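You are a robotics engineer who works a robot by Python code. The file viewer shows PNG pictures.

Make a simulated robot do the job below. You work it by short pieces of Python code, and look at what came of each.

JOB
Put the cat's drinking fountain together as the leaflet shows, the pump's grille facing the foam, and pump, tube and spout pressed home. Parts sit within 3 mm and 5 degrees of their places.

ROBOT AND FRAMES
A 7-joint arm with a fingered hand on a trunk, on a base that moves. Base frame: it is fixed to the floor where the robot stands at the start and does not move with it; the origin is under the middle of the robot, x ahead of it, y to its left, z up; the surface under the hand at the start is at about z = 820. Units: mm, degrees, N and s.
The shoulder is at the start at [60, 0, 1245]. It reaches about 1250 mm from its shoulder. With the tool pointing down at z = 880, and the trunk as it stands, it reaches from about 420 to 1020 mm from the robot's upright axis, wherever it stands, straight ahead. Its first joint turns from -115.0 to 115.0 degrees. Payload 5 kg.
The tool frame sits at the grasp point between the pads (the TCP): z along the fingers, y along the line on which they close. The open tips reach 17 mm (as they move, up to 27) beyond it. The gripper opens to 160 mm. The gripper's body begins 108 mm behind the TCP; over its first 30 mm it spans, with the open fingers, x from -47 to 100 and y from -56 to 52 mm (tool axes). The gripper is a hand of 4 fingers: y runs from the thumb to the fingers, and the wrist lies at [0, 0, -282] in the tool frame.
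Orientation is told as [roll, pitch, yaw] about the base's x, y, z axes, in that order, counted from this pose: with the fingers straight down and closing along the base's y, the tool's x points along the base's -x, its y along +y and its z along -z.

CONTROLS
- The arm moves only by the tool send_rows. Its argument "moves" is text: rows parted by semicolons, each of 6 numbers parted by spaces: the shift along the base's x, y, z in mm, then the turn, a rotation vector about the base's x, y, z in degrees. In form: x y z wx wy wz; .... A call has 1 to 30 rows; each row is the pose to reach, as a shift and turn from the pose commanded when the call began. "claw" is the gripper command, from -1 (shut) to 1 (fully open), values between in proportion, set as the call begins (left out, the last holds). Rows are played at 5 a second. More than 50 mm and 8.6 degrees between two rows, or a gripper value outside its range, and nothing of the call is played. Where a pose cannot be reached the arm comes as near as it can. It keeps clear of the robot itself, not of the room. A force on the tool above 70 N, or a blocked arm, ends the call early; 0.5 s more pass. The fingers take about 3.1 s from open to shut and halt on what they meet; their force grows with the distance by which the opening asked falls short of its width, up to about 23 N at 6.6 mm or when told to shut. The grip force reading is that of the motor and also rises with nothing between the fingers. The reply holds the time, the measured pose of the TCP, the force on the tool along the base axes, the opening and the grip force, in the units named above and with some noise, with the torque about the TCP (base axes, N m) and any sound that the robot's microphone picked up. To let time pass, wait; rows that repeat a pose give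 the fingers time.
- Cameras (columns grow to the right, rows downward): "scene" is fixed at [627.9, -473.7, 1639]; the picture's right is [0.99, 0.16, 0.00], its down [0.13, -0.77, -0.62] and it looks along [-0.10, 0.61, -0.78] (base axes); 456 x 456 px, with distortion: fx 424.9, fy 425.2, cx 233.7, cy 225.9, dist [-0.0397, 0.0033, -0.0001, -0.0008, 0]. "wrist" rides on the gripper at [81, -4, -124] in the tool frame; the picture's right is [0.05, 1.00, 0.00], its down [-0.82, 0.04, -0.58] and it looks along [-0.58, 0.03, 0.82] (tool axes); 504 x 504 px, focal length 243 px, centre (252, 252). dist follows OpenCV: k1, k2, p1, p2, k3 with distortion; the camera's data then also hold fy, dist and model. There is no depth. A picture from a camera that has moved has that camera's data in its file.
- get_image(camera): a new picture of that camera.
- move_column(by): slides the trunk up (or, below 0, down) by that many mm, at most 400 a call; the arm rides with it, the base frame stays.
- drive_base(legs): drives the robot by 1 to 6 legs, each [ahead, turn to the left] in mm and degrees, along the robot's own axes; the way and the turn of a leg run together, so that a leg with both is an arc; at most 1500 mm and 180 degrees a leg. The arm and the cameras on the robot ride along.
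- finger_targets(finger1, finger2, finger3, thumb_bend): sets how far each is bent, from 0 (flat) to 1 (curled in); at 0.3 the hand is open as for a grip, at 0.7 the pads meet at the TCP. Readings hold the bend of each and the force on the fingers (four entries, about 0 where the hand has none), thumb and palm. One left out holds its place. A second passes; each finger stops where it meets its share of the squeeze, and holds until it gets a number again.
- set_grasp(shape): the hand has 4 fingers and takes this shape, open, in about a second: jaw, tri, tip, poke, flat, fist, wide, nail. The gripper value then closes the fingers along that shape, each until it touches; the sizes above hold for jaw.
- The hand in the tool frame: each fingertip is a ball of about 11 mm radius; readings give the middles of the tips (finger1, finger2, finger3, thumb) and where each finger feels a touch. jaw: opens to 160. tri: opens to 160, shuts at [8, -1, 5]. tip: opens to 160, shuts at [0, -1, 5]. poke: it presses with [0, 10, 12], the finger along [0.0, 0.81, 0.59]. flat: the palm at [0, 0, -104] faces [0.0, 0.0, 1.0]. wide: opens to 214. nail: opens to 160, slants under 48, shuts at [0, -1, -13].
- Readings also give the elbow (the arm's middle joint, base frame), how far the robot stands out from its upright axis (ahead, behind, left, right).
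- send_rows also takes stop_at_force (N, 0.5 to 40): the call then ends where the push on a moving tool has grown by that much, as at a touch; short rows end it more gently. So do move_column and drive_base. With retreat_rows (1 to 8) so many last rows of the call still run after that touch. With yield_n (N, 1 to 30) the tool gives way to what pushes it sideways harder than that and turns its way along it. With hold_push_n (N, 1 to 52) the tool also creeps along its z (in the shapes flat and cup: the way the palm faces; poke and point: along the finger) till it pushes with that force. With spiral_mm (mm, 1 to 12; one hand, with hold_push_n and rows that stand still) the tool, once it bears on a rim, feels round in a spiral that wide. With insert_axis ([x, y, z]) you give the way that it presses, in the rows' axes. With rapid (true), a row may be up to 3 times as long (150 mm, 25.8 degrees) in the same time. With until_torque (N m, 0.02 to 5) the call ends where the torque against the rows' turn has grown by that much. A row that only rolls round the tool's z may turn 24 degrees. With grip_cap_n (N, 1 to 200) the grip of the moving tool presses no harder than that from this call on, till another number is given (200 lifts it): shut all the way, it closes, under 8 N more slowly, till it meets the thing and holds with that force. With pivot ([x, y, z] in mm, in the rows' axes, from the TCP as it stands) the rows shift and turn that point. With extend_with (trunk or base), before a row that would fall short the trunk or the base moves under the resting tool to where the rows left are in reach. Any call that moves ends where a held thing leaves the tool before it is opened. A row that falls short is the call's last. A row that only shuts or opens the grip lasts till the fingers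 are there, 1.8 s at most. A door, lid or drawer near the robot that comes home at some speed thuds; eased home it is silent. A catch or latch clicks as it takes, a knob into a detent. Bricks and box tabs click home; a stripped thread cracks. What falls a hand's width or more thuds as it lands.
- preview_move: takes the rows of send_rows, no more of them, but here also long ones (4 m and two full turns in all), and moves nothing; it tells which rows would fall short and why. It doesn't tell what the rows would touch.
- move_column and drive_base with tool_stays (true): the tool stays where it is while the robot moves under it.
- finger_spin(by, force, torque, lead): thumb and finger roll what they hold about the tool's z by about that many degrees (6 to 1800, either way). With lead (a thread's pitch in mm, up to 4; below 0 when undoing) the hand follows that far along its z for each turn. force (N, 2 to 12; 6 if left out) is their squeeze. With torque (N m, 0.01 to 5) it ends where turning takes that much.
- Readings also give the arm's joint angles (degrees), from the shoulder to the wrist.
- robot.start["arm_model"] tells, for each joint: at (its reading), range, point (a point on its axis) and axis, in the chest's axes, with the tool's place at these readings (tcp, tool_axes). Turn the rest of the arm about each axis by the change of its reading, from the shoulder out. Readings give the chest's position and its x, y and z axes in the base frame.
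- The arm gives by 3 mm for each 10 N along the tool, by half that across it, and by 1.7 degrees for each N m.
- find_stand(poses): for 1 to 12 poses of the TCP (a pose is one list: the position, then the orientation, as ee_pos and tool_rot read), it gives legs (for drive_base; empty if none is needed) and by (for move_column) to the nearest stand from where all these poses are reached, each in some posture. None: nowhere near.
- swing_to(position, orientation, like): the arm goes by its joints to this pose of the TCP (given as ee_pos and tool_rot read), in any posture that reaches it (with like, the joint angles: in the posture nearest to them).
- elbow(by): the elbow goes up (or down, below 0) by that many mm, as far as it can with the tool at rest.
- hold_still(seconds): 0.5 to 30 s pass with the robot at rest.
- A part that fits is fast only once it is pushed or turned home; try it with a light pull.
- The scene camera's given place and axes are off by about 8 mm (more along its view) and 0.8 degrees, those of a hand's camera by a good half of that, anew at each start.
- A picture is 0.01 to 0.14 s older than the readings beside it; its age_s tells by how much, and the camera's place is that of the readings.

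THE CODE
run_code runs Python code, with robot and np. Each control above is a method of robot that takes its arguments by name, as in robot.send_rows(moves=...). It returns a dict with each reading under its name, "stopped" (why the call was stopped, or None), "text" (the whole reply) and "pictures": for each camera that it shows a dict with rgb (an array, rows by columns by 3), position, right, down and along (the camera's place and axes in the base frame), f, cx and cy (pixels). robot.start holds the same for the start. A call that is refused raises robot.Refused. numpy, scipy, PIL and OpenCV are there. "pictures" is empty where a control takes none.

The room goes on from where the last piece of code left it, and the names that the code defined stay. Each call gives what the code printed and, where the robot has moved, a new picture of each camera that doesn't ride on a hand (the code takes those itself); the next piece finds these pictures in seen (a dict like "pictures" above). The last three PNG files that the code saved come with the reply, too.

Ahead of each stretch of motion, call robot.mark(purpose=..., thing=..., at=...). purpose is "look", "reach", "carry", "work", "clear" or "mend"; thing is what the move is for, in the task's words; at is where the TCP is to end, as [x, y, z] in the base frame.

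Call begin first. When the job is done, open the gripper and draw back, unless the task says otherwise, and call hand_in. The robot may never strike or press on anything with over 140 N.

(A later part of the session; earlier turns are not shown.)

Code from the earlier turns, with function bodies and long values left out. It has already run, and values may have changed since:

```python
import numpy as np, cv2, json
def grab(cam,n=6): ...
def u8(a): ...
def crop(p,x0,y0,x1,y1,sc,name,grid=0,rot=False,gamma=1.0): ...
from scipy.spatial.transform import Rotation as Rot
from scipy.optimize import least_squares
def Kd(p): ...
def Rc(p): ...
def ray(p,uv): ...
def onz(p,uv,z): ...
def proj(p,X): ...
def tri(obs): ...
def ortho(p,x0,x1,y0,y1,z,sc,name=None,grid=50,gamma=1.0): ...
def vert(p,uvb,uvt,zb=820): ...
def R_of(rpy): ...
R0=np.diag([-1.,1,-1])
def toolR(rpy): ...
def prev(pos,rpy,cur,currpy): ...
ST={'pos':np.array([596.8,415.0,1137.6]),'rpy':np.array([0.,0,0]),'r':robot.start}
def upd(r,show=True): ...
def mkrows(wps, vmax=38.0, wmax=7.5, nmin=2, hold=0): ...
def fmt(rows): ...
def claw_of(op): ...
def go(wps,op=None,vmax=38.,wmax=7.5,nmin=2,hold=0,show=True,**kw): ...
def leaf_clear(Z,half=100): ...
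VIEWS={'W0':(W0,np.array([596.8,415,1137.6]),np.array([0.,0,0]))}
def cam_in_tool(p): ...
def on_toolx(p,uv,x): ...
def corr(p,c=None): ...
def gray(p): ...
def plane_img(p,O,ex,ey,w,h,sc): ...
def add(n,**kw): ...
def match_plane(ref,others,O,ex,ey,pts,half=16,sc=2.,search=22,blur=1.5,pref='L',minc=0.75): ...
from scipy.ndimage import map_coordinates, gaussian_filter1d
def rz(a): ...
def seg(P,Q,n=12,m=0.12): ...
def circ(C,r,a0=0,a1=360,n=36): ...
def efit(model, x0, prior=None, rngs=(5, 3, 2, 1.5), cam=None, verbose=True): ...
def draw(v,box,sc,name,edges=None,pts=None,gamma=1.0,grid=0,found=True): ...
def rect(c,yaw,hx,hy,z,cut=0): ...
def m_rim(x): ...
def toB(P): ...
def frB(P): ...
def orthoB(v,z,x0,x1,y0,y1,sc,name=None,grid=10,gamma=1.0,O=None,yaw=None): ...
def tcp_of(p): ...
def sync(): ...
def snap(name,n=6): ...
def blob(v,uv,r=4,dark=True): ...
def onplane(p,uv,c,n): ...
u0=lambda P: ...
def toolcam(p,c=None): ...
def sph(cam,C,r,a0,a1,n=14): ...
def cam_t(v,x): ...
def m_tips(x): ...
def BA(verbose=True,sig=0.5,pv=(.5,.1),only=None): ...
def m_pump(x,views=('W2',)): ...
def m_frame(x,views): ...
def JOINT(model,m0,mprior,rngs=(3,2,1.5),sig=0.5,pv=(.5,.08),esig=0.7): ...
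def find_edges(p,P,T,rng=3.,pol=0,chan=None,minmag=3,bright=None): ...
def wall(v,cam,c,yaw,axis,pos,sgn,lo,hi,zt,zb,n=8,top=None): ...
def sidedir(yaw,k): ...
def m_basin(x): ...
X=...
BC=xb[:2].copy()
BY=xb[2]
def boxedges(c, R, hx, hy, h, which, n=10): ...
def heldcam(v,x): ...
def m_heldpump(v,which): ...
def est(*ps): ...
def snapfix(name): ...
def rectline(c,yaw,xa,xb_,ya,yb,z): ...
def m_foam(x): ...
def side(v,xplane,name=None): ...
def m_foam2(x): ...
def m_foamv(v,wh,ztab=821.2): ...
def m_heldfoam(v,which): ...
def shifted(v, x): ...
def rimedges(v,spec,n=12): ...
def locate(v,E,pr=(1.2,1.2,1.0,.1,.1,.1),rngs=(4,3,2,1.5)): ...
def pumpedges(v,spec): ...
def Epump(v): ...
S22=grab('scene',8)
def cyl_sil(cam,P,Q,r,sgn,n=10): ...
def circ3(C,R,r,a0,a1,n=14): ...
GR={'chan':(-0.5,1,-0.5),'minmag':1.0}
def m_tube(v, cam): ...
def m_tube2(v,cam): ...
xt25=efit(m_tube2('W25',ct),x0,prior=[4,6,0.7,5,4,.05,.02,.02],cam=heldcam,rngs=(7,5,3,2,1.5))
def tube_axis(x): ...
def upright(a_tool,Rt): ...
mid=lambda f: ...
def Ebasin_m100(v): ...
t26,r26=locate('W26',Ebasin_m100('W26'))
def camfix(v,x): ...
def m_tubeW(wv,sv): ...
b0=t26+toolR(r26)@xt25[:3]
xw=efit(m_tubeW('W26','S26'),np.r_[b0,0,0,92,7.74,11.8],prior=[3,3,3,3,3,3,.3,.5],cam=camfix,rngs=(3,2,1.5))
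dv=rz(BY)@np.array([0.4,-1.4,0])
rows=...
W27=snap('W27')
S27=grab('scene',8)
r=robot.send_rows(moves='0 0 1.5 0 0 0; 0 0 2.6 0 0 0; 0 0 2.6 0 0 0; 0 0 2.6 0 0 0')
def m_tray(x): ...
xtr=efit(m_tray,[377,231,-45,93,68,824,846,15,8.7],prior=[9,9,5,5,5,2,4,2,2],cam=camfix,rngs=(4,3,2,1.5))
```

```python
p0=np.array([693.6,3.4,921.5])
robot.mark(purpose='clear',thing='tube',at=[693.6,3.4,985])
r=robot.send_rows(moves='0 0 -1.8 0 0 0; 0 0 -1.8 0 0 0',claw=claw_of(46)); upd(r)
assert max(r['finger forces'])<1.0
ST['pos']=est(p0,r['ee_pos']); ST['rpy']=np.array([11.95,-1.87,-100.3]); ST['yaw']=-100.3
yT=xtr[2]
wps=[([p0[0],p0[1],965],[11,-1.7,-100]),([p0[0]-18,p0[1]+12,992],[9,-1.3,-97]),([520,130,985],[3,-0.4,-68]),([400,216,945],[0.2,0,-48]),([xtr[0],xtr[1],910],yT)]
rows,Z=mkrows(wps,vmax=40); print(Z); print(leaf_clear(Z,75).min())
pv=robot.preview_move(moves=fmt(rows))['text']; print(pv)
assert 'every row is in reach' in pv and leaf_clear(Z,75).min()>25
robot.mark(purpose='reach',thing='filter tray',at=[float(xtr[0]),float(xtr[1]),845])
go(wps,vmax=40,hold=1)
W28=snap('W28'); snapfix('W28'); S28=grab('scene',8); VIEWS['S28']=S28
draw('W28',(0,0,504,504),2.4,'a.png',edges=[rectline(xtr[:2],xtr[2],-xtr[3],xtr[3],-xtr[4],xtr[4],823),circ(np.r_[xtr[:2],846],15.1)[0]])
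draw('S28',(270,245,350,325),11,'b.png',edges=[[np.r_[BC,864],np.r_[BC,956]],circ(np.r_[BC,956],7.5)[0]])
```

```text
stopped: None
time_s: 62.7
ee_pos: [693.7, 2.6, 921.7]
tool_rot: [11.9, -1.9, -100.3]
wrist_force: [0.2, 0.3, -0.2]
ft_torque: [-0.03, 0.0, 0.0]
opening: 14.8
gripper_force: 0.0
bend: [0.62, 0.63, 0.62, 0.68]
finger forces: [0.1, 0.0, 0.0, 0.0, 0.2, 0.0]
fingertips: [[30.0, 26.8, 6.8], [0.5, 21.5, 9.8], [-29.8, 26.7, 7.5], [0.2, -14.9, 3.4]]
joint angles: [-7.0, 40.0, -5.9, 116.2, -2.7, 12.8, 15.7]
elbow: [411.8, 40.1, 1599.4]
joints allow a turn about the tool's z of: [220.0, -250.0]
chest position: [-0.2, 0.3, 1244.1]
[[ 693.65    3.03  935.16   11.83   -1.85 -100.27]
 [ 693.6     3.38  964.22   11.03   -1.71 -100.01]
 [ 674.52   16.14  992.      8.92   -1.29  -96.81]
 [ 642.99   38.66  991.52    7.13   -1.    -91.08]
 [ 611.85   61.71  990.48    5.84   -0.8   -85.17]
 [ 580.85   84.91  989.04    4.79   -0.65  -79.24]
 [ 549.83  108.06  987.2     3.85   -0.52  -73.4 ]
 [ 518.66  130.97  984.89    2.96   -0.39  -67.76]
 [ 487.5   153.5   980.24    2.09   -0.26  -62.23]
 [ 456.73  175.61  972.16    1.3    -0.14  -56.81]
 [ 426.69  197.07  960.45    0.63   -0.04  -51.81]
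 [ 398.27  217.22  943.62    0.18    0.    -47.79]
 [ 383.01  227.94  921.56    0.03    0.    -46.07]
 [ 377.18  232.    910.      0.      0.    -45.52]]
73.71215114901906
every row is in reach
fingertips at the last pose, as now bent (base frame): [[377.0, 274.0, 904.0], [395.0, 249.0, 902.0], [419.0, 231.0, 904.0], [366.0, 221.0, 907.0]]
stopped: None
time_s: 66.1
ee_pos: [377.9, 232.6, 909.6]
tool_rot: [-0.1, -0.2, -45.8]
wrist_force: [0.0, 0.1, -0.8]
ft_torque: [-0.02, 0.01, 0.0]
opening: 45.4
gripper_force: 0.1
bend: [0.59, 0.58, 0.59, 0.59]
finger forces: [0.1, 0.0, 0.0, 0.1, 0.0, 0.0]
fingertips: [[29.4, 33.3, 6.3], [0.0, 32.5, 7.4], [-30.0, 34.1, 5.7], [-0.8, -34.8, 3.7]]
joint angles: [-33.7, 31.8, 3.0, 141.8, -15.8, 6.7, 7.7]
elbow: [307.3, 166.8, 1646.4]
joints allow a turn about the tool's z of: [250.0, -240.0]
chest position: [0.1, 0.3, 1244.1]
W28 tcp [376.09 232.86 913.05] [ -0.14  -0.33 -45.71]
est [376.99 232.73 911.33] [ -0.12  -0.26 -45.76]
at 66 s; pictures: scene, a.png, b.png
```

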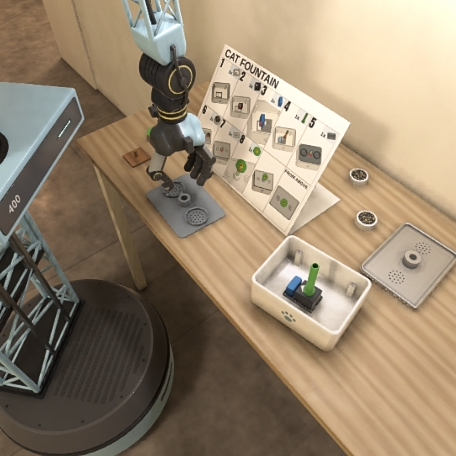

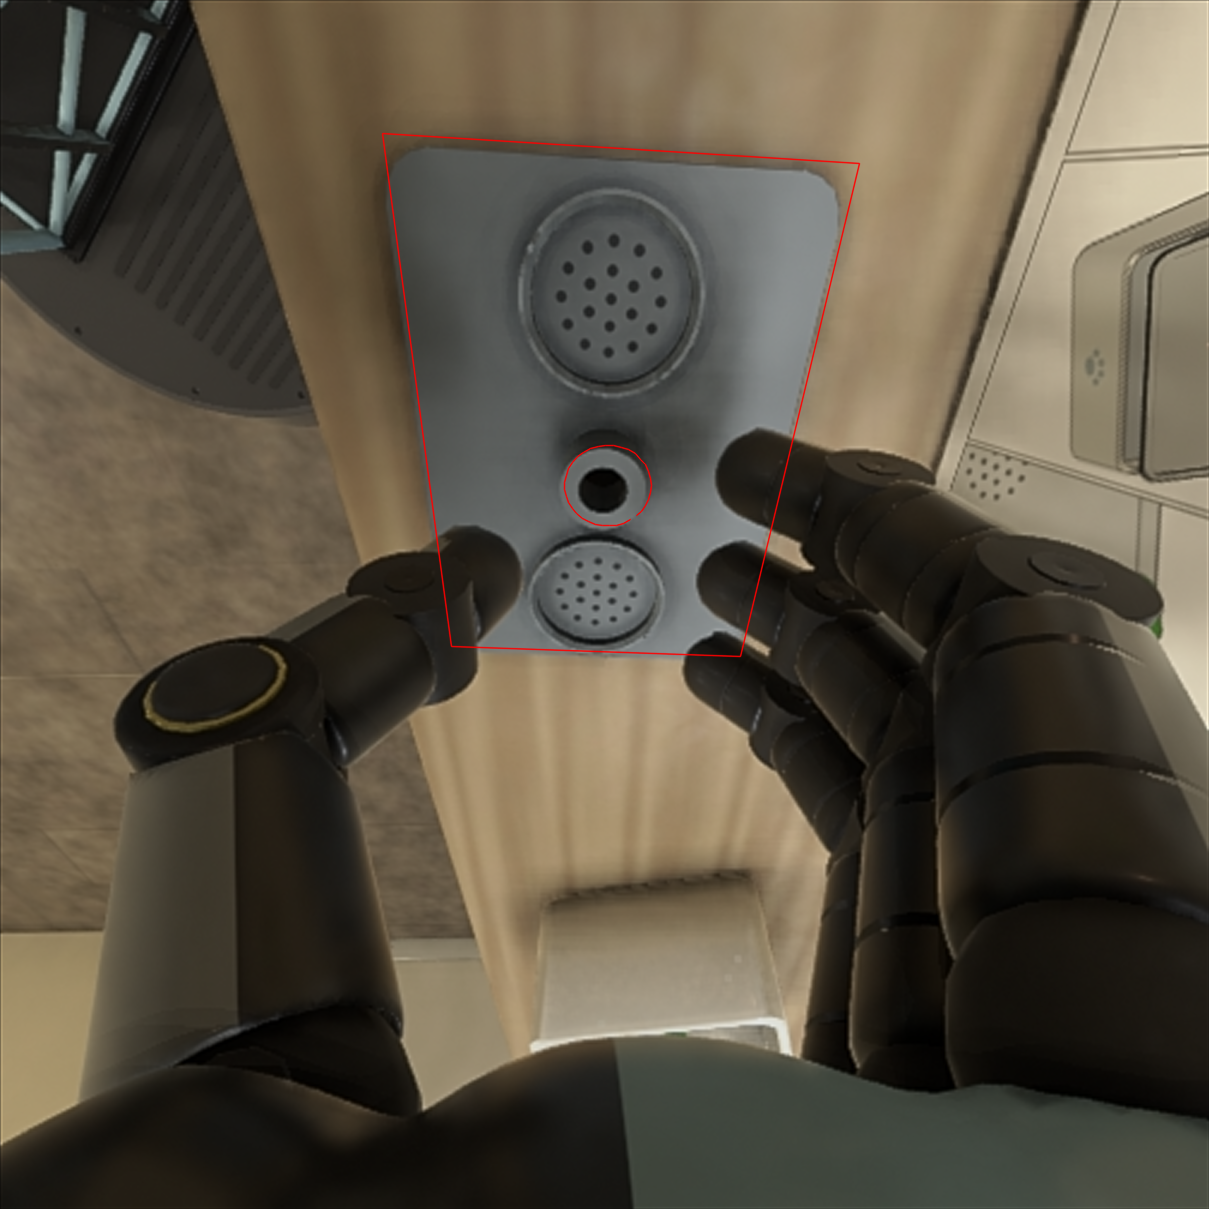

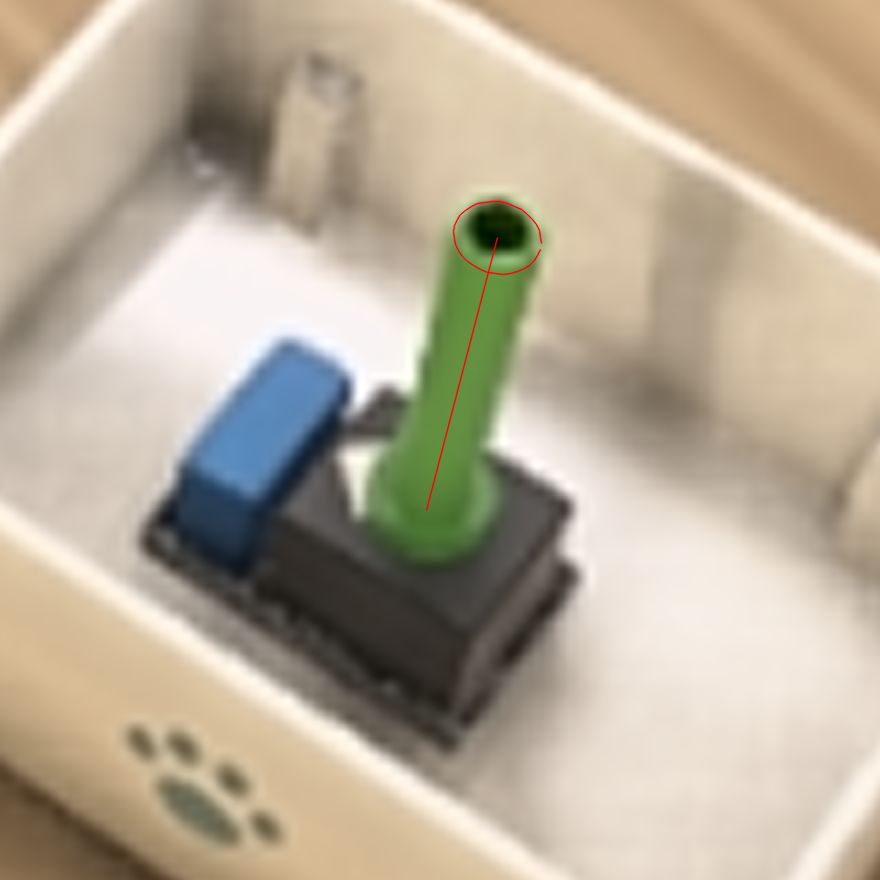

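```python
# joint fit: tray pose + dims, with W28's pose free within its noise
def holes(dr,r1=8.,r2=16.):
    H=[]
    for s in(-1,1):
        H.append([s*dr,0])
        H+=[[s*dr+r1*np.cos(a),r1*np.sin(a)] for a in np.radians(np.arange(0,360,60))]
        H+=[[s*dr+r2*np.cos(a),r2*np.sin(a)] for a in np.radians(np.arange(0,360,30))]
    return np.array(H)
def blobs(v,box,thr=18,amin=4,amax=60):
    g=gray(VIEWS[v]); bg=cv2.medianBlur(u8(g),11).astype(np.float32); m=((bg-g)>thr).astype(np.uint8)
    n,lab,st,cen=cv2.connectedComponentsWithStats(m); out=[]
    for i in range(1,n):
        x,y=cen[i]
        if box[0]<x<box[2] and box[1]<y<box[3] and amin<=st[i,4]<=amax and max(st[i,2],st[i,3])<10:
            w=np.clip(bg-g,0,None)*cv2.dilate((lab==i).astype(np.uint8),np.ones((3,3))); ys,xs=np.nonzero(w); out.append([(xs*w[ys,xs]).sum()/w.sum(),(ys*w[ys,xs]).sum()/w.sum()])
    return np.array(out)
b28=np.vstack([blobs('W28',(228,94,282,152)),blobs('W28',(228,230,268,262),amin=2)]); print(len(b28))
tc=toolcam(W28)
def ontz(cam,uv,z): return onz(cam,uv,z)
zt=911-824.
Pq=onz(tc,b28,zt); print(Pq[:,:2].round(1).tolist())
for nm,S in(('near',Pq[Pq[:,0]>0]),('far',Pq[Pq[:,0]<0])): c=S.mean(0); print(nm,len(S),c,np.sort(np.linalg.norm(S-c,axis=1)).round(1))
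for uv in[(251.2,203.5)]: print('collar',onz(tc,uv,zt-22))
crop(W28,200,165,310,280,9,'a.png',grid=10,gamma=0.7)
```

```text
38
[[70.9, -1.5], [68.7, -9.5], [68.7, 6.5], [62.9, -15.3], [62.9, -1.4], [62.9, 12.4], [58.9, -8.4], [58.9, 5.5], [54.9, -17.4], [54.9, -1.5], [55.0, 14.6], [50.9, -8.4], [51.0, 5.5], [46.9, -15.2], [46.9, -1.4], [47.0, 12.4], [41.1, -9.4], [41.1, 6.6], [39.0, -1.4], [-43.0, -1.2], [-45.2, -9.1], [-45.1, 6.8], [-51.0, -15.0], [-50.9, -1.1], [-51.0, 12.6], [-54.9, -8.1], [-55.0, 5.8], [-59.0, -16.9], [-58.9, -1.1], [-58.9, 14.8], [-62.9, -8.0], [-62.9, 5.9], [-66.9, -14.9], [-66.9, -1.1], [-66.8, 12.7], [-72.7, -9.1], [-72.7, 6.9], [-74.8, -1.1]]
near 19 [54.91 -1.44 87.  ] [ 0.   8.   8.   8.   8.   8.   8.  15.9 15.9 16.  16.  16.  16.  16.  16.  16.  16.  16.  16. ]
far 19 [-58.92  -1.11  87.  ] [ 0.   7.9  8.   8.   8.   8.   8.  15.8 15.8 15.9 15.9 15.9 15.9 15.9 15.9 15.9 15.9 16.  16. ]
collar [-1.03 -1.01 65.  ]
at 66 s; pictures: a.png
```

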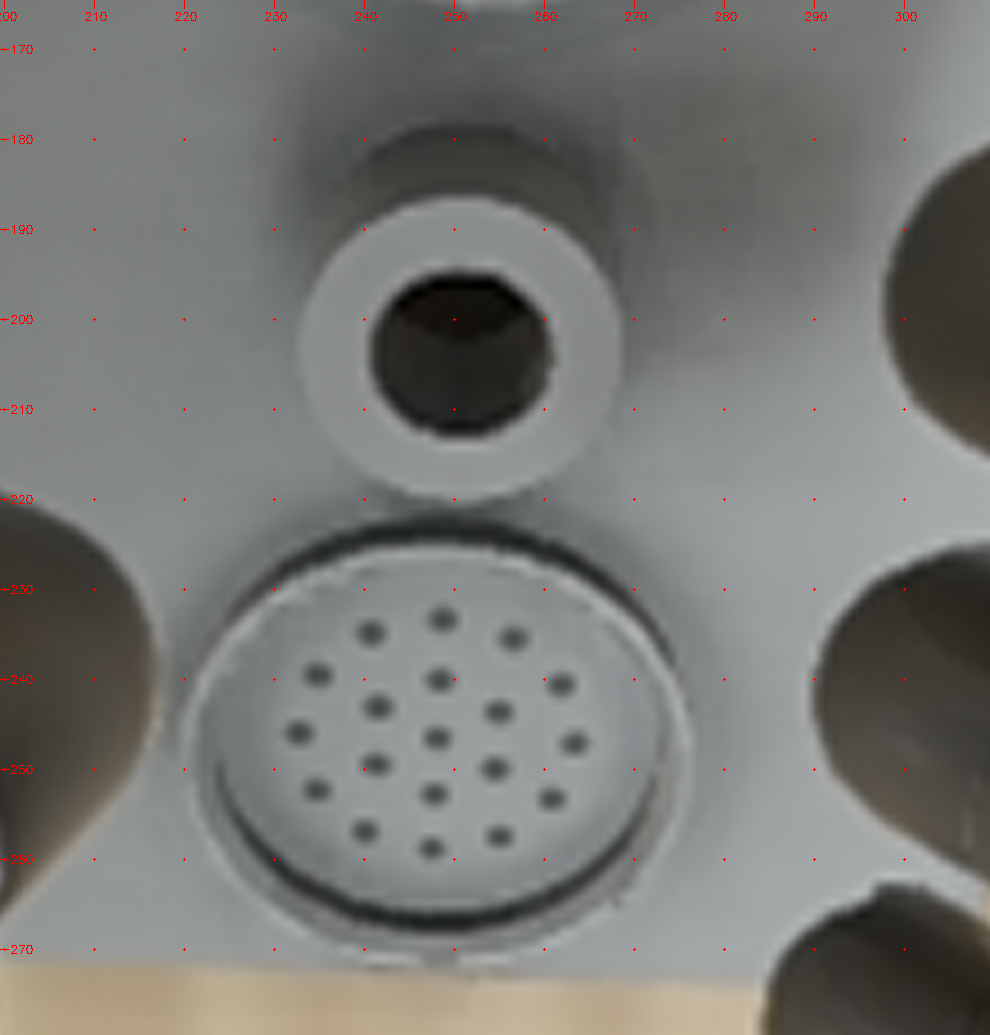

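```python
HT=np.c_[holes(57.),np.zeros(38)]
RTT=np.diag([1.,-1,-1])
def pose_from_holes(v,x0,H,rad=4,prior=None,gate=(6,3,1.5),thr=12,verbose=True):
    # x: position (tool frame) and rotvec of a plate whose z is up; returns x
    tc=toolcam(VIEWS[v]); x=np.array(x0,float)
    PW=lambda x: x[:3]+H@(RTT@Rot.from_rotvec(x[3:],degrees=True).as_matrix()).T
    uv=proj(tc,PW(x)); B=blobs(v,(3,3,501,501),thr=thr,amin=2,amax=90)
    for g in gate:
        uv=proj(tc,PW(x)); D=np.linalg.norm(uv[:,None]-B[None],axis=2); j=D.argmin(1); ok=D.min(1)<g
        f=lambda y: np.r_[((proj(tc,PW(y))-B[j])[ok]/0.15).ravel(),(y-x0)/np.array(prior or [10,10,10,10,10,10])]
        s=least_squares(f,x,loss='soft_l1'); x=s.x
    if verbose: print('holes',ok.sum(),'pose',x,'sd',np.sqrt(np.diag(np.linalg.inv(s.jac.T@s.jac))),'res px',round(0.15*np.sqrt(np.mean(s.fun**2)),2))
    return x
x28=pose_from_holes('W28',[-2,-1.3,87,0,0,0],HT)
Rt=toolR(W28['rpy']); cen=W28['tcp']+Rt@x28[:3]; Rw=Rt@RTT@Rot.from_rotvec(x28[3:],degrees=True).as_matrix()
print(cen,Rot.from_matrix(Rw).as_euler('xyz',degrees=True))
yT=Rot.from_matrix(Rw).as_euler('xyz',degrees=True)[2]-180
ST['pos']=W28['tcp'].copy(); ST['rpy']=W28['rpy'].copy()
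Rg=toolR([3.3,0,yT]); tgt=cen+[0,0,13.8]-Rg@np.array([0,0,5.7]); print(tgt,yT)
go([(tgt,[3.3,0,yT])],vmax=16,hold=1)
W29=snap('W29'); snapfix('W29')
x29=pose_from_holes('W29',[0,0,19.5,3.3,0,0],HT,gate=(8,4,2,1.5))
crop(W29,0,0,504,504,2,'a.png',gamma=0.7)
```

```text
holes 38 pose [-2.12 -1.27 87.25 -0.16 -0.05  0.17] sd [0.06 0.02 0.25 0.38 0.17 0.02] res px 0.04
[376.85 229.95 825.82] [ -0.01   0.27 134.45]
[376.62 229.72 845.31] -45.54591569188298
stopped: None
time_s: 68.2
ee_pos: [378.0, 230.7, 844.5]
tool_rot: [3.2, 0.3, -45.5]
wrist_force: [-1.5, 0.5, 7.9]
ft_torque: [-0.22, 0.23, -0.06]
opening: 46.2
gripper_force: 0.1
bend: [0.59, 0.58, 0.59, 0.58]
finger forces: [0.0, 0.0, 0.0, 0.0, 8.0, 0.0]
fingertips: [[29.4, 33.3, 6.3], [0.0, 32.5, 7.4], [-30.0, 34.1, 5.7], [-0.8, -34.8, 3.7]]
touch: [-, -, -, [-2.8, -38.8, 17.9]]
joint angles: [-37.1, 41.7, -1.8, 142.1, -16.0, -7.1, 7.2]
elbow: [350.5, 219.1, 1590.5]
joints allow a turn about the tool's z of: [270.0, -250.0]
chest position: [0.5, -0.5, 1245.1]
W29 tcp [376.02 231.19 846.25] [  3.17   0.25 -45.43]
est [377.01 230.94 845.37] [  3.19   0.27 -45.47]
holes 38 pose [-0.41 -0.8  20.92  3.14  0.47 -0.13] sd [0.04 0.02 0.13 0.23 0.09 0.02] res px 0.05
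at 68 s; pictures: scene, a.png
```

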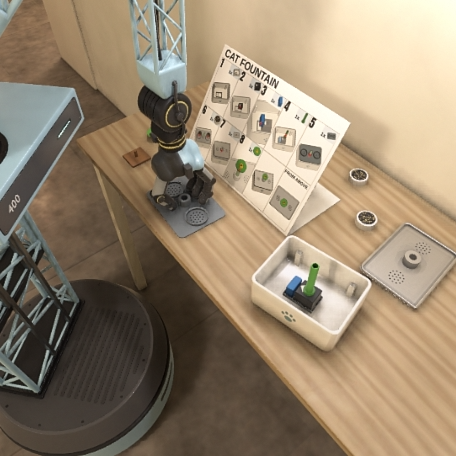

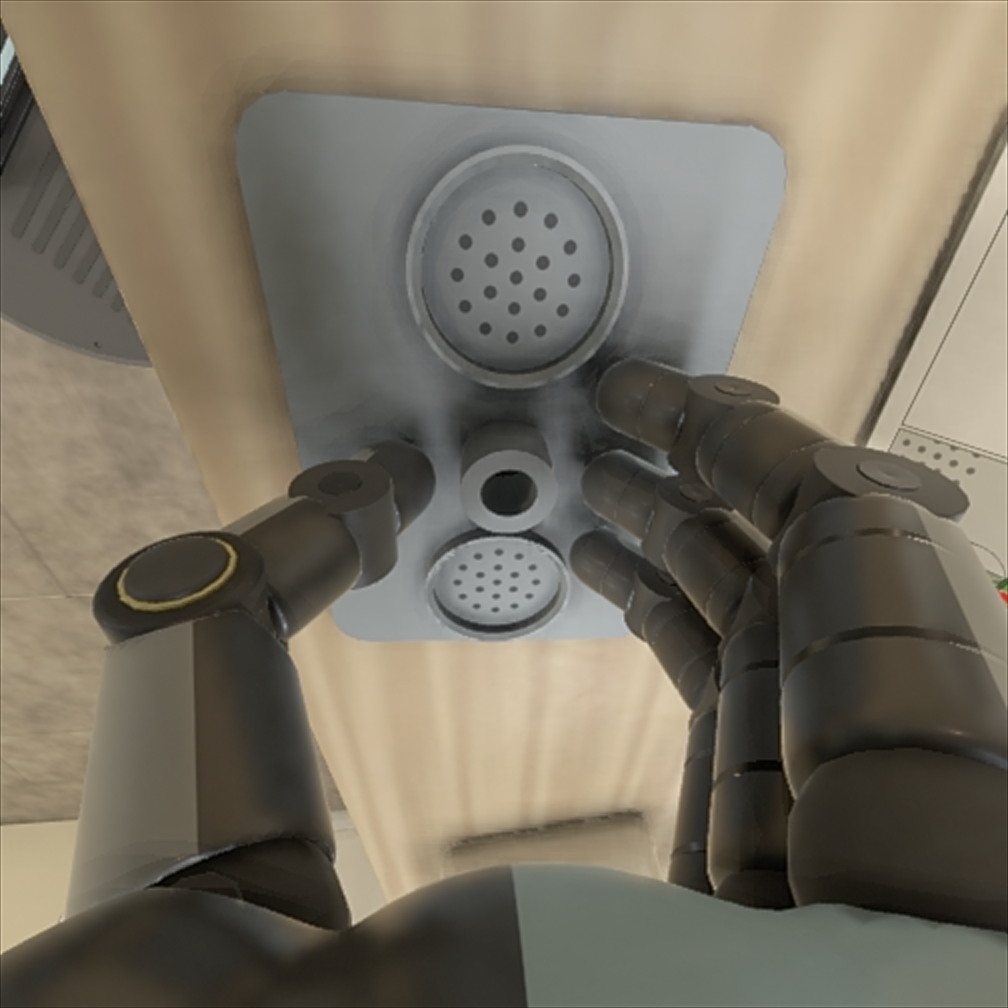

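```python
r=robot.send_rows(moves='0 0 2.6 0 0 0'); upd(r)
r=robot.finger_targets(finger2=0.645,thumb_bend=0.642); upd(r)
W30=snap('W30'); snapfix('W30')
x30=pose_from_holes('W30',x29+[0,0,1,0,0,0],HT,gate=(8,4,2,1.5))
crop(W30,150,150,380,330,5,'a.png',gamma=0.7)
```

```text
stopped: None
time_s: 68.7
ee_pos: [377.9, 229.6, 846.5]
tool_rot: [3.2, 0.3, -45.5]
wrist_force: [-0.1, 0.6, 2.9]
ft_torque: [-0.1, 0.11, -0.09]
opening: 45.2
gripper_force: 0.1
bend: [0.59, 0.58, 0.59, 0.59]
finger forces: [0.0, 0.0, 0.0, 0.0, 3.6, 0.1]
fingertips: [[29.4, 33.3, 6.3], [0.0, 32.5, 7.4], [-30.0, 34.1, 5.7], [-0.8, -34.8, 3.7]]
touch: [-, -, -, [-4.2, -40.3, 19.2]]
joint angles: [-37.0, 41.6, -1.8, 142.2, -16.0, -7.3, 7.2]
elbow: [350.8, 214.7, 1591.4]
joints allow a turn about the tool's z of: [270.0, -250.0]
chest position: [0.7, -0.3, 1244.9]
stopped: None
time_s: 69.9
ee_pos: [378.0, 229.4, 844.9]
tool_rot: [3.0, 0.4, -45.5]
wrist_force: [1.0, 0.2, 5.5]
mean force: [-0.64, -0.3, 4.19]
ft_torque: [-0.12, 0.1, -0.05]
opening: 50.7
gripper_force: 7.0
bend: [0.59, 0.63, 0.59, 0.65]
finger forces: [0.0, 5.8, 0.1, 0.0, 8.6, 0.0]
fingertips: [[29.4, 33.3, 6.3], [-0.1, 24.0, 6.9], [-30.0, 34.1, 5.7], [-0.5, -24.5, 4.8]]
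touch: [-, [1.3, 16.4, 6.9], -, [-1.0, -22.6, 14.4]]
joint angles: [-36.9, 41.5, -1.8, 142.1, -16.1, -7.0, 7.1]
elbow: [350.7, 214.1, 1591.7]
chest position: [0.7, -0.4, 1245.1]
W30 tcp [375.93 229.45 848.05] [  3.05   0.23 -45.45]
est [376.97 229.43 846.47] [  3.02   0.31 -45.47]
holes 38 pose [ 0.55  0.16 21.83  3.05  0.45 -0.03] sd [0.04 0.02 0.13 0.24 0.09 0.02] res px 0.04
at 70 s; pictures: scene, a.png
```

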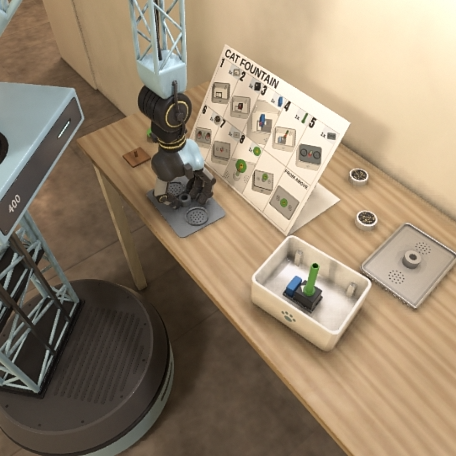

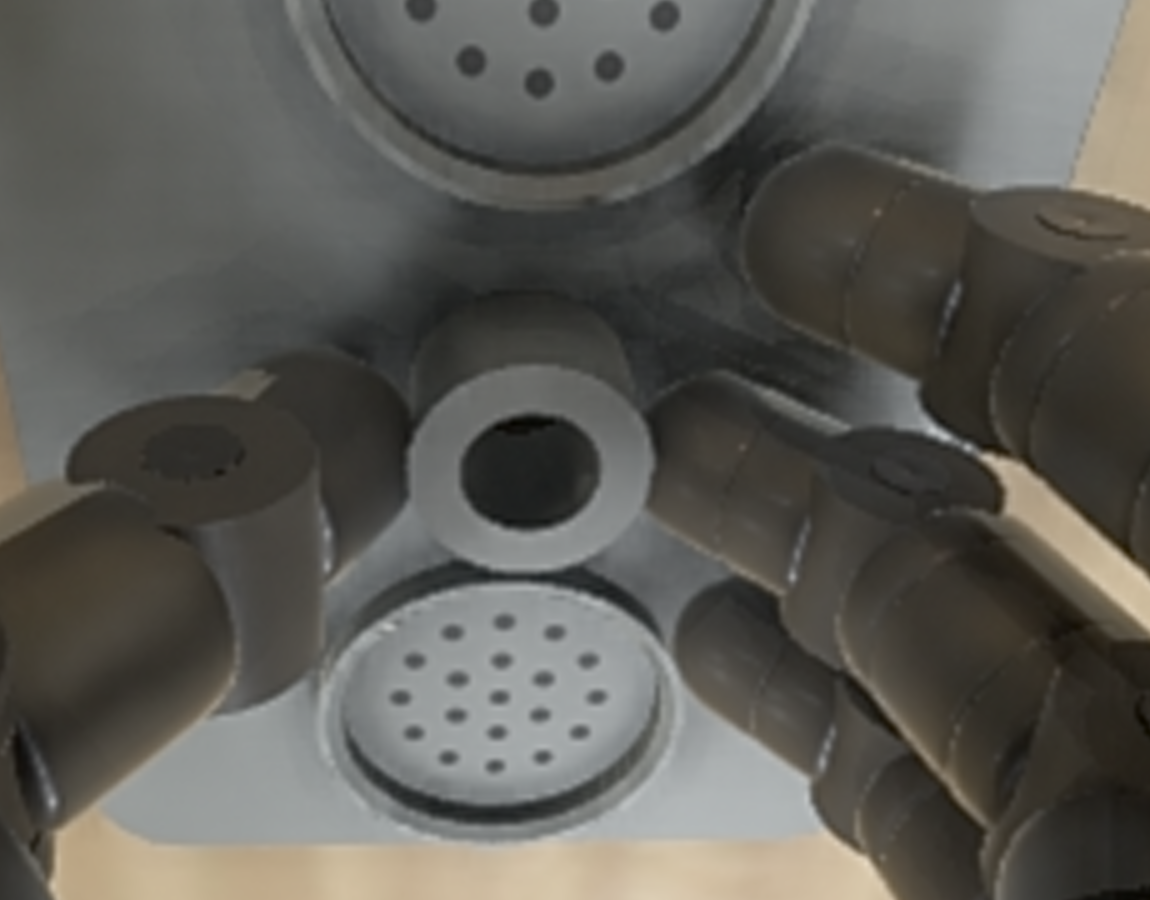

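```python
p0=ST['pos'].copy(); ST['yaw']=ST['rpy'][2]
def level_pose(x,yaw_obj,RT=None):
    # tool rotation that gives the held plate (pose x in the tool frame) the heading yaw_obj, level
    Ro=(RTT if RT is None else RT)@Rot.from_rotvec(x[3:6],degrees=True).as_matrix()
    Rn=rz(yaw_obj)@Ro.T
    return Rn,Rot.from_matrix(Rn@R0).as_euler('xyz',degrees=True)
Rn,rpyR=level_pose(x30,BY+180); tgt=np.r_[BC,972]-Rn@x30[:3]; print(rpyR,tgt)
robot.mark(purpose='carry',thing='filter tray',at=[float(tgt[0]),float(tgt[1]),901])
wps=[([p0[0]+2,p0[1]-1.5,880],[3.0,0.3,-45.3]),([450,180,965],[3,0.3,-41]),([570,93,1000],[3,0.4,-34]),(tgt,rpyR)]
rows,Z=mkrows(wps,vmax=32); print(Z)
pv=robot.preview_move(moves=fmt(rows))['text']; print(pv)
assert 'every row is in reach' in pv
go(wps,vmax=32,hold=1)
W31=snap('W31'); snapfix('W31'); S31=grab('scene',8); VIEWS['S31']=S31
crop(W31,0,0,504,504,2,'a.png',gamma=0.7)
crop(S31,230,170,400,360,6,'b.png',grid=20)
x31=pose_from_holes('W31',x30,HT,gate=(8,4,2,1.5))
```

```text
[  3.05   0.45 -28.74] [700.19  -0.95 993.79]
[[ 377.21  229.24  857.35    3.01    0.31  -45.45]
 [ 379.03  227.88  880.54    3.      0.3   -45.29]
 [ 389.52  220.78  908.61    3.      0.3   -44.62]
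 [ 407.04  209.1   931.39    3.      0.3   -43.56]
 [ 427.58  195.32  950.17    3.      0.3   -42.33]
 [ 450.08  179.95  965.04    3.      0.3   -41.  ]
 [ 473.68  163.24  976.43    3.      0.31  -39.55]
 [ 497.64  145.88  985.92    3.      0.33  -38.07]
 [ 521.99  128.06  993.36    3.      0.36  -36.6 ]
 [ 546.74  109.93  998.3     3.      0.38  -35.2 ]
 [ 571.82   91.69 1000.      3.      0.4   -33.91]
 [ 597.01   73.48  999.94    3.      0.41  -32.74]
 [ 622.2    55.28  999.59    3.01    0.43  -31.64]
 [ 647.4    37.1   998.67    3.02    0.44  -30.61]
 [ 672.57   18.95  996.93    3.03    0.44  -29.67]
 [ 691.41    5.37  994.95    3.04    0.45  -29.02]
 [ 700.19   -0.95  993.79    3.05    0.45  -28.74]]
every row is in reach
fingertips at the last pose, as now bent (base frame): [[691.0, 43.0, 989.0], [713.0, 20.0, 987.0], [744.0, 15.0, 989.0], [690.0, -23.0, 986.0]]
stopped: None
time_s: 74.0
ee_pos: [702.6, -1.3, 991.1]
tool_rot: [3.5, 0.5, -29.0]
wrist_force: [0.8, 0.3, -1.8]
ft_torque: [0.0, 0.02, 0.01]
opening: 52.2
gripper_force: 5.3
bend: [0.59, 0.64, 0.59, 0.64]
finger forces: [0.0, 5.2, 0.0, 0.0, 5.3, 0.0]
fingertips: [[29.4, 33.3, 6.3], [0.3, 21.9, 5.8], [-30.0, 34.1, 5.7], [-0.5, -27.3, 6.8]]
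touch: [-, [1.6, 14.3, 5.5], -, [1.2, -16.1, 6.0]]
joint angles: [21.5, 39.2, 26.0, 107.8, -21.7, 36.7, -44.5]
elbow: [388.8, -110.0, 1607.3]
joints allow a turn about the tool's z of: [280.0, -160.0]
chest position: [0.7, -1.1, 1245.0]
W31 tcp [702.28  -0.23 991.45] [  3.55   0.44 -29.03]
est [702.44  -0.77 991.27] [  3.52   0.47 -29.02]
holes 38 pose [ 0.84 -0.83 22.22  0.04  0.74  0.39] sd [0.04 0.02 0.13 0.25 0.09 0.02] res px 0.05
at 74 s; pictures: scene, a.png, b.png
```

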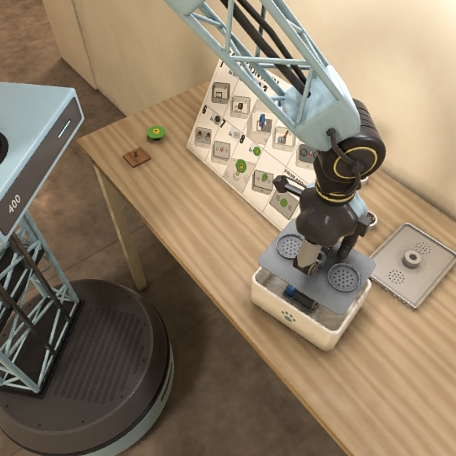

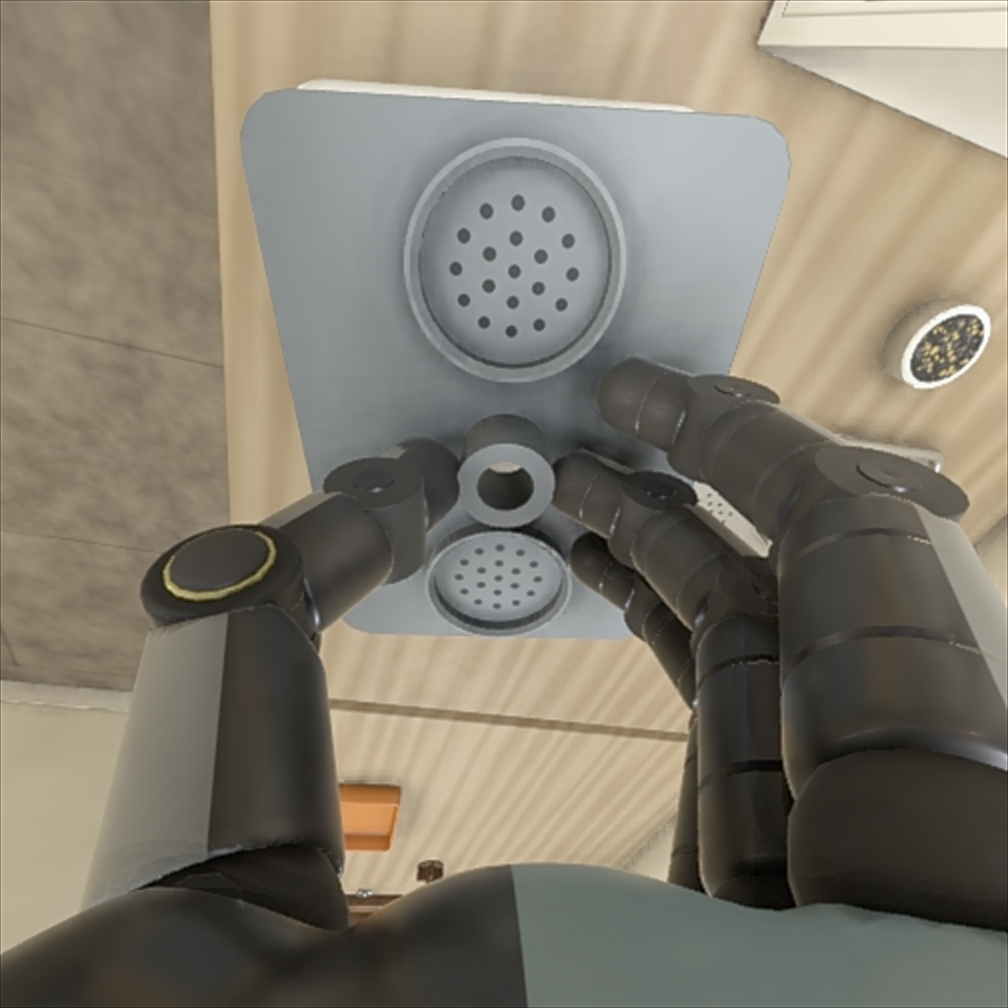

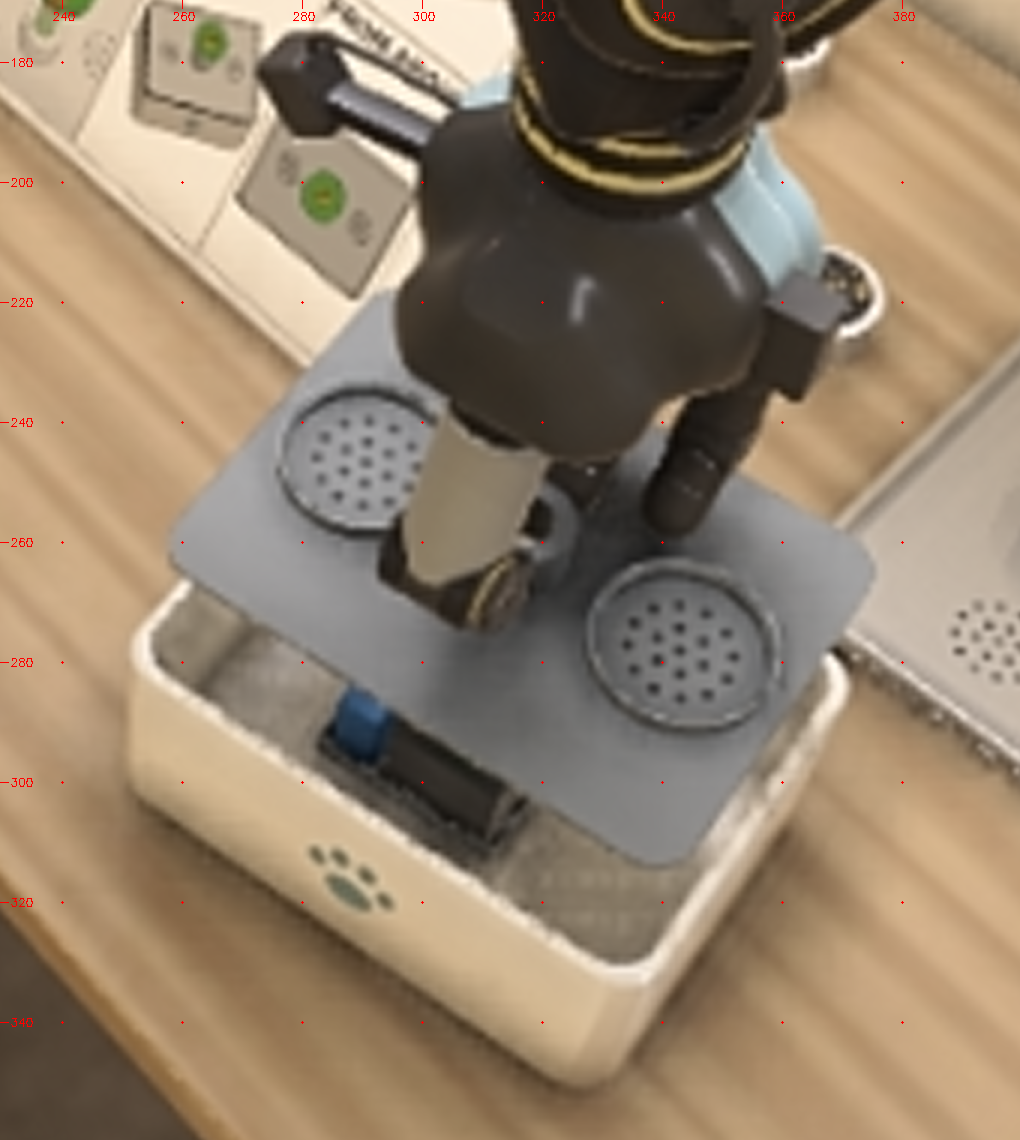

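```python
def held_locate(wv,sv,xh,H,rimspec=None,RT=None,verbose=True,smin=1):
    RT=RTT if RT is None else RT
    W=VIEWS[wv]; Ro=RT@Rot.from_rotvec(xh[3:6],degrees=True).as_matrix(); Ht=xh[:3]+H@Ro.T
    cs=corr(VIEWS[sv]); g=gray(VIEWS[sv])
    Rt0=toolR(W['rpy']); ee=np.array(ST['r']['ee_pos'])
    def pose(x): return W['tcp']+x[:3], Rot.from_rotvec(x[3:6],degrees=True).as_matrix()@Rt0
    def PW(x): t,R=pose(x); return t+Ht@R.T
    # dark spots in the scene picture by template response
    resp=cv2.GaussianBlur(g,(0,0),2.2)-cv2.GaussianBlur(g,(0,0),0.7)
    uv0=proj(cs,PW(np.zeros(6)))
    best=max(((np.clip(map_coordinates(resp,[uv0[:,1]+dy,uv0[:,0]+dx],order=3),-3,12).sum(),dx,dy) for dx in np.arange(-2,2.01,.25) for dy in np.arange(-2,2.01,.25)))
    obs=[];ok=[]
    for u in uv0+best[1:]:
        gx,gy=np.meshgrid(np.arange(-1,1.01,.1),np.arange(-1,1.01,.1)); R_=map_coordinates(resp,[u[1]+gy,u[0]+gx],order=3); k=np.unravel_index(R_.argmax(),R_.shape)
        obs.append(u+[gx[k],gy[k]]); ok.append(R_.max()>6 and abs(gx[k])<.9 and abs(gy[k])<.9)
    obs=np.array(obs); ok=np.array(ok)
    x=np.zeros(6); E=rimedges(wv,rimspec) if rimspec else []
    for rg in(3,2,1.5):
        F=[find_edges(shifted(wv,x),*e[1],rng=rg,**e[2]) for e in E]
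        def f(y):
            r=[((proj(cs,PW(y))-obs)[ok]/0.7).ravel(),y/np.array([.9,.9,.9,.08,.08,.08]),(W['tcp']+y[:3]-ee)/0.9]
            c=shifted(wv,y)
            for e,(q,n,o) in zip(E,F): r.append(((proj(c,e[1][0])-q)*n).sum(1)[o]/1.0)
            return np.concatenate(r)
        s=least_squares(f,x,loss='soft_l1'); x=s.x
    t,R=pose(x); cen=t+R@xh[:3]; eul=Rot.from_matrix(R@Ro).as_euler('xyz',degrees=True)
    W['fix']=x
    if verbose:
        print('scene shift px',best[1:],'n',ok.sum(),'res',np.abs((proj(cs,PW(x))-obs)[ok]).mean(0),'mean',((proj(cs,PW(x))-obs)[ok]).mean(0),'fix',x)
        for e,(q,n,o) in zip(E,F): print(' rim res',(((proj(shifted(wv,x),e[1][0])-q)*n).sum(1)[o]).round(1))
        print('tcp',t,'plate centre in basin',toB(cen),'plate rpy',eul,'yaw err',(eul[2]-BY+90)%180-90)
    return t,Rot.from_matrix(R@R0).as_euler('xyz',degrees=True)
t31,r31=held_locate('W31','S31',x31,HT,[('o',2,0.1,0.9)])
cs=corr(S28); print('tube top from scene at z 956/958',toB(onz(cs,(315.2,265.5),956)),toB(onz(cs,(315.2,265.5),958)))
```

```text
scene shift px (np.float64(-0.25), np.float64(-0.5)) n 38 res [0.23 0.26] mean [0.23 0.2 ] fix [-0.6  -0.44  0.79 -0.02 -0.04 -0.03]
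 rim res [0.2 0.3 0.4 0.6 0.6 0.2 0.3 0.4 0.5 0.6 0.7 0.7]
tcp [701.69  -0.67 992.24] plate centre in basin [  0.91   0.19 970.01] plate rpy [ -3.51   0.37 151.28] yaw err 0.05500137993141152
tube top from scene at z 956/958 [ -0.01   1.73 956.  ] [  0.47   0.4  958.  ]
at 74 s; pictures: none, as the robot has not moved
```

```python
ST['pos'],ST['rpy']=t31.copy(),r31.copy(); ST['yaw']=r31[2]
Rn,rpyR=level_pose(x31,BY+180); tgt=frB([0.2,0.4,964])-Rn@x31[:3]; print(rpyR,tgt)
go([(tgt,rpyR)],nmin=3,hold=1)
W32=snap('W32'); snapfix('W32'); S32=grab('scene',8); VIEWS['S32']=S32
x32=pose_from_holes('W32',x31,HT,gate=(8,4,2,1.5))
t32,r32=held_locate('W32','S32',x32,HT,[('o',2,0.1,0.9)])
crop(W32,0,0,504,504,2,'a.png',gamma=0.7)
```

```text
[  0.04   0.74 -29.17] [701.94   0.98 986.21]
stopped: None
time_s: 74.8
ee_pos: [702.0, -0.5, 984.6]
tool_rot: [0.0, 1.0, -28.8]
wrist_force: [0.1, 0.1, -0.8]
ft_torque: [0.0, 0.02, 0.0]
opening: 52.2
gripper_force: 5.7
bend: [0.59, 0.64, 0.59, 0.64]
finger forces: [0.1, 5.2, 0.1, 0.1, 5.3, 0.1]
fingertips: [[29.4, 33.3, 6.3], [0.3, 21.9, 5.8], [-30.0, 34.1, 5.7], [-0.5, -27.3, 6.8]]
touch: [-, [1.6, 14.4, 5.9], -, [0.9, -16.5, 6.1]]
joint angles: [18.4, 40.1, 23.8, 106.1, -23.3, 39.6, -42.3]
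elbow: [397.6, -93.8, 1599.8]
joints allow a turn about the tool's z of: [280.0, -160.0]
chest position: [0.7, -0.8, 1245.0]
W32 tcp [701.45   0.01 985.03] [ -0.04   0.98 -28.74]
est [701.73  -0.25 984.81] [ -0.02   0.99 -28.77]
holes 38 pose [ 0.91 -0.81 22.27  0.01  0.66  0.44] sd [0.04 0.02 0.13 0.25 0.1  0.02] res px 0.05
scene shift px (np.float64(0.25), np.float64(-0.75)) n 38 res [0.08 0.16] mean [0.07 0.13] fix [ 0.52  0.58  1.26 -0.   -0.02 -0.02]
 rim res [ 0.4  0.4  0.3  0.2  0.   0.   0.2  0.2  0.2  0.4  0.3 -0.1]
tcp [701.97   0.59 986.28] plate centre in basin [  0.26   0.06 964.04] plate rpy [  0.04  -0.3  151.68] yaw err 0.4589458653682641
at 75 s; pictures: scene, a.png
```

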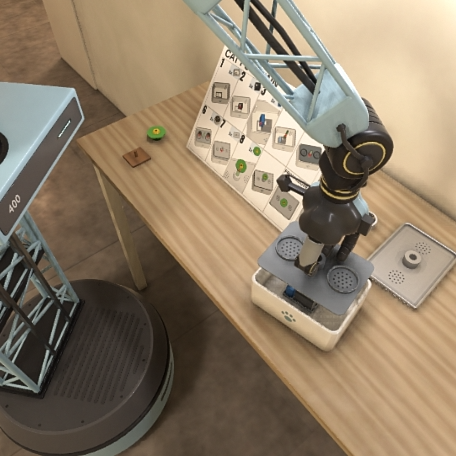

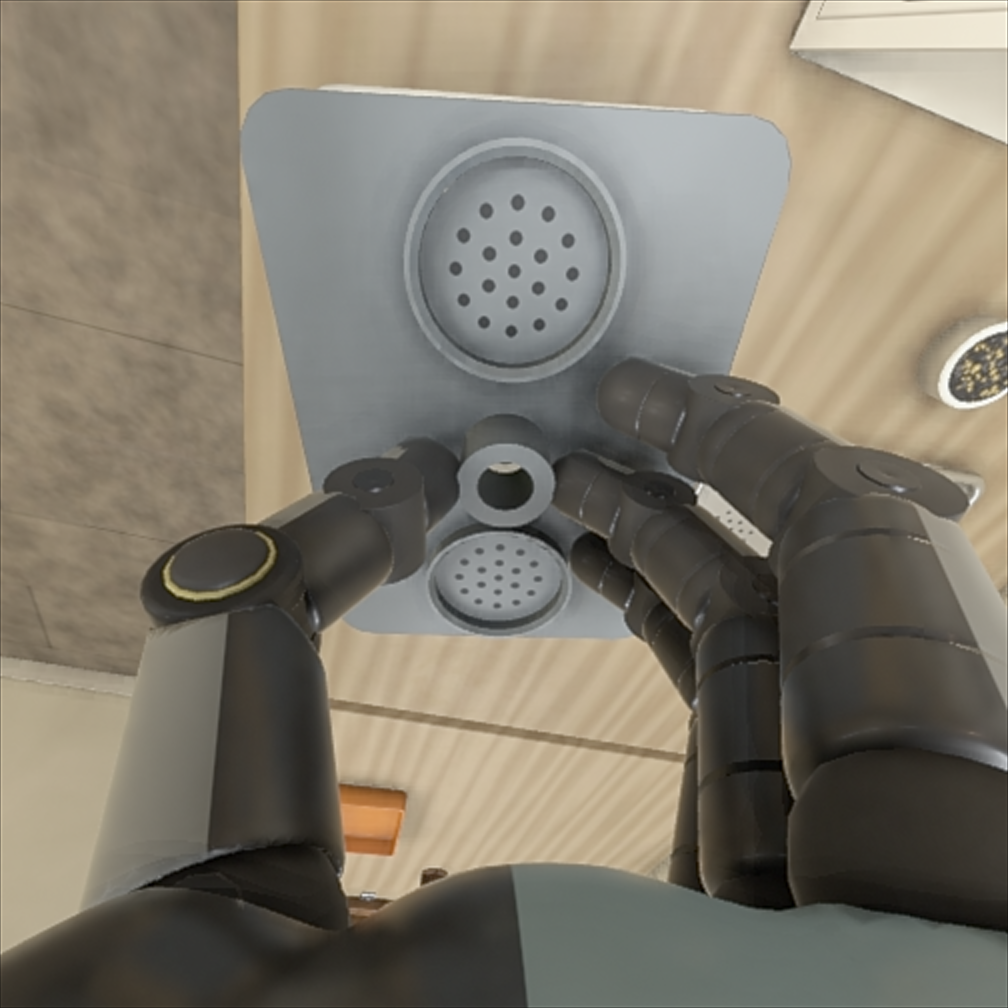

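```python
rows=[[0,0.1,-z,0,0,-0.3*min(1,z/30)] for z in(3,6,9,13,18,23,28,33,38,43,48,51)]
r=robot.send_rows(moves=fmt(rows),stop_at_force=3); upd(r)
W33=snap('W33'); snapfix('W33'); S33=grab('scene',8); VIEWS['S33']=S33
x33=pose_from_holes('W33',x32,HT,gate=(8,4,2,1.5))
t33,r33=held_locate('W33','S33',x33,HT,None)
crop(W33,80,20,440,340,3.6,'a.png',gamma=0.8,grid=20)
crop(S33,240,210,390,360,7,'b.png',grid=20)
```

```text
stopped: None
time_s: 77.6
ee_pos: [701.8, 1.5, 935.3]
tool_rot: [0.0, 1.1, -28.8]
wrist_force: [-0.2, 0.1, -1.9]
ft_torque: [-0.01, 0.02, 0.01]
opening: 52.2
gripper_force: 5.7
bend: [0.59, 0.64, 0.59, 0.64]
finger forces: [0.0, 5.2, 0.1, 0.1, 5.3, 0.0]
fingertips: [[29.4, 33.3, 6.3], [0.3, 21.9, 5.8], [-30.0, 34.1, 5.7], [-0.5, -27.3, 6.8]]
touch: [-, [2.3, 14.6, 6.3], -, [0.5, -15.4, 5.6]]
joint angles: [16.5, 44.3, 21.4, 106.0, -25.3, 35.3, -40.7]
elbow: [429.0, -93.3, 1573.8]
joints allow a turn about the tool's z of: [280.0, -160.0]
chest position: [0.5, -0.9, 1245.0]
W33 tcp [702.38   0.2  935.01] [  0.     1.07 -28.8 ]
est [702.09   0.85 935.15] [  0.     1.08 -28.8 ]
holes 37 pose [ 0.91 -0.83 22.29 -0.06  0.78  0.49] sd [0.04 0.02 0.13 0.26 0.1  0.02] res px 0.13
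scene shift px (np.float64(-0.25), np.float64(-0.5)) n 38 res [0.05 0.1 ] mean [0.01 0.01] fix [-0.54  0.76  0.25  0.01  0.01 -0.01]
tcp [701.84   0.96 935.26] plate centre in basin [ -0.08   0.32 912.99] plate rpy [ -0.07  -0.3  151.68] yaw err 0.45837733342034426
at 78 s; pictures: scene, a.png, b.png
```

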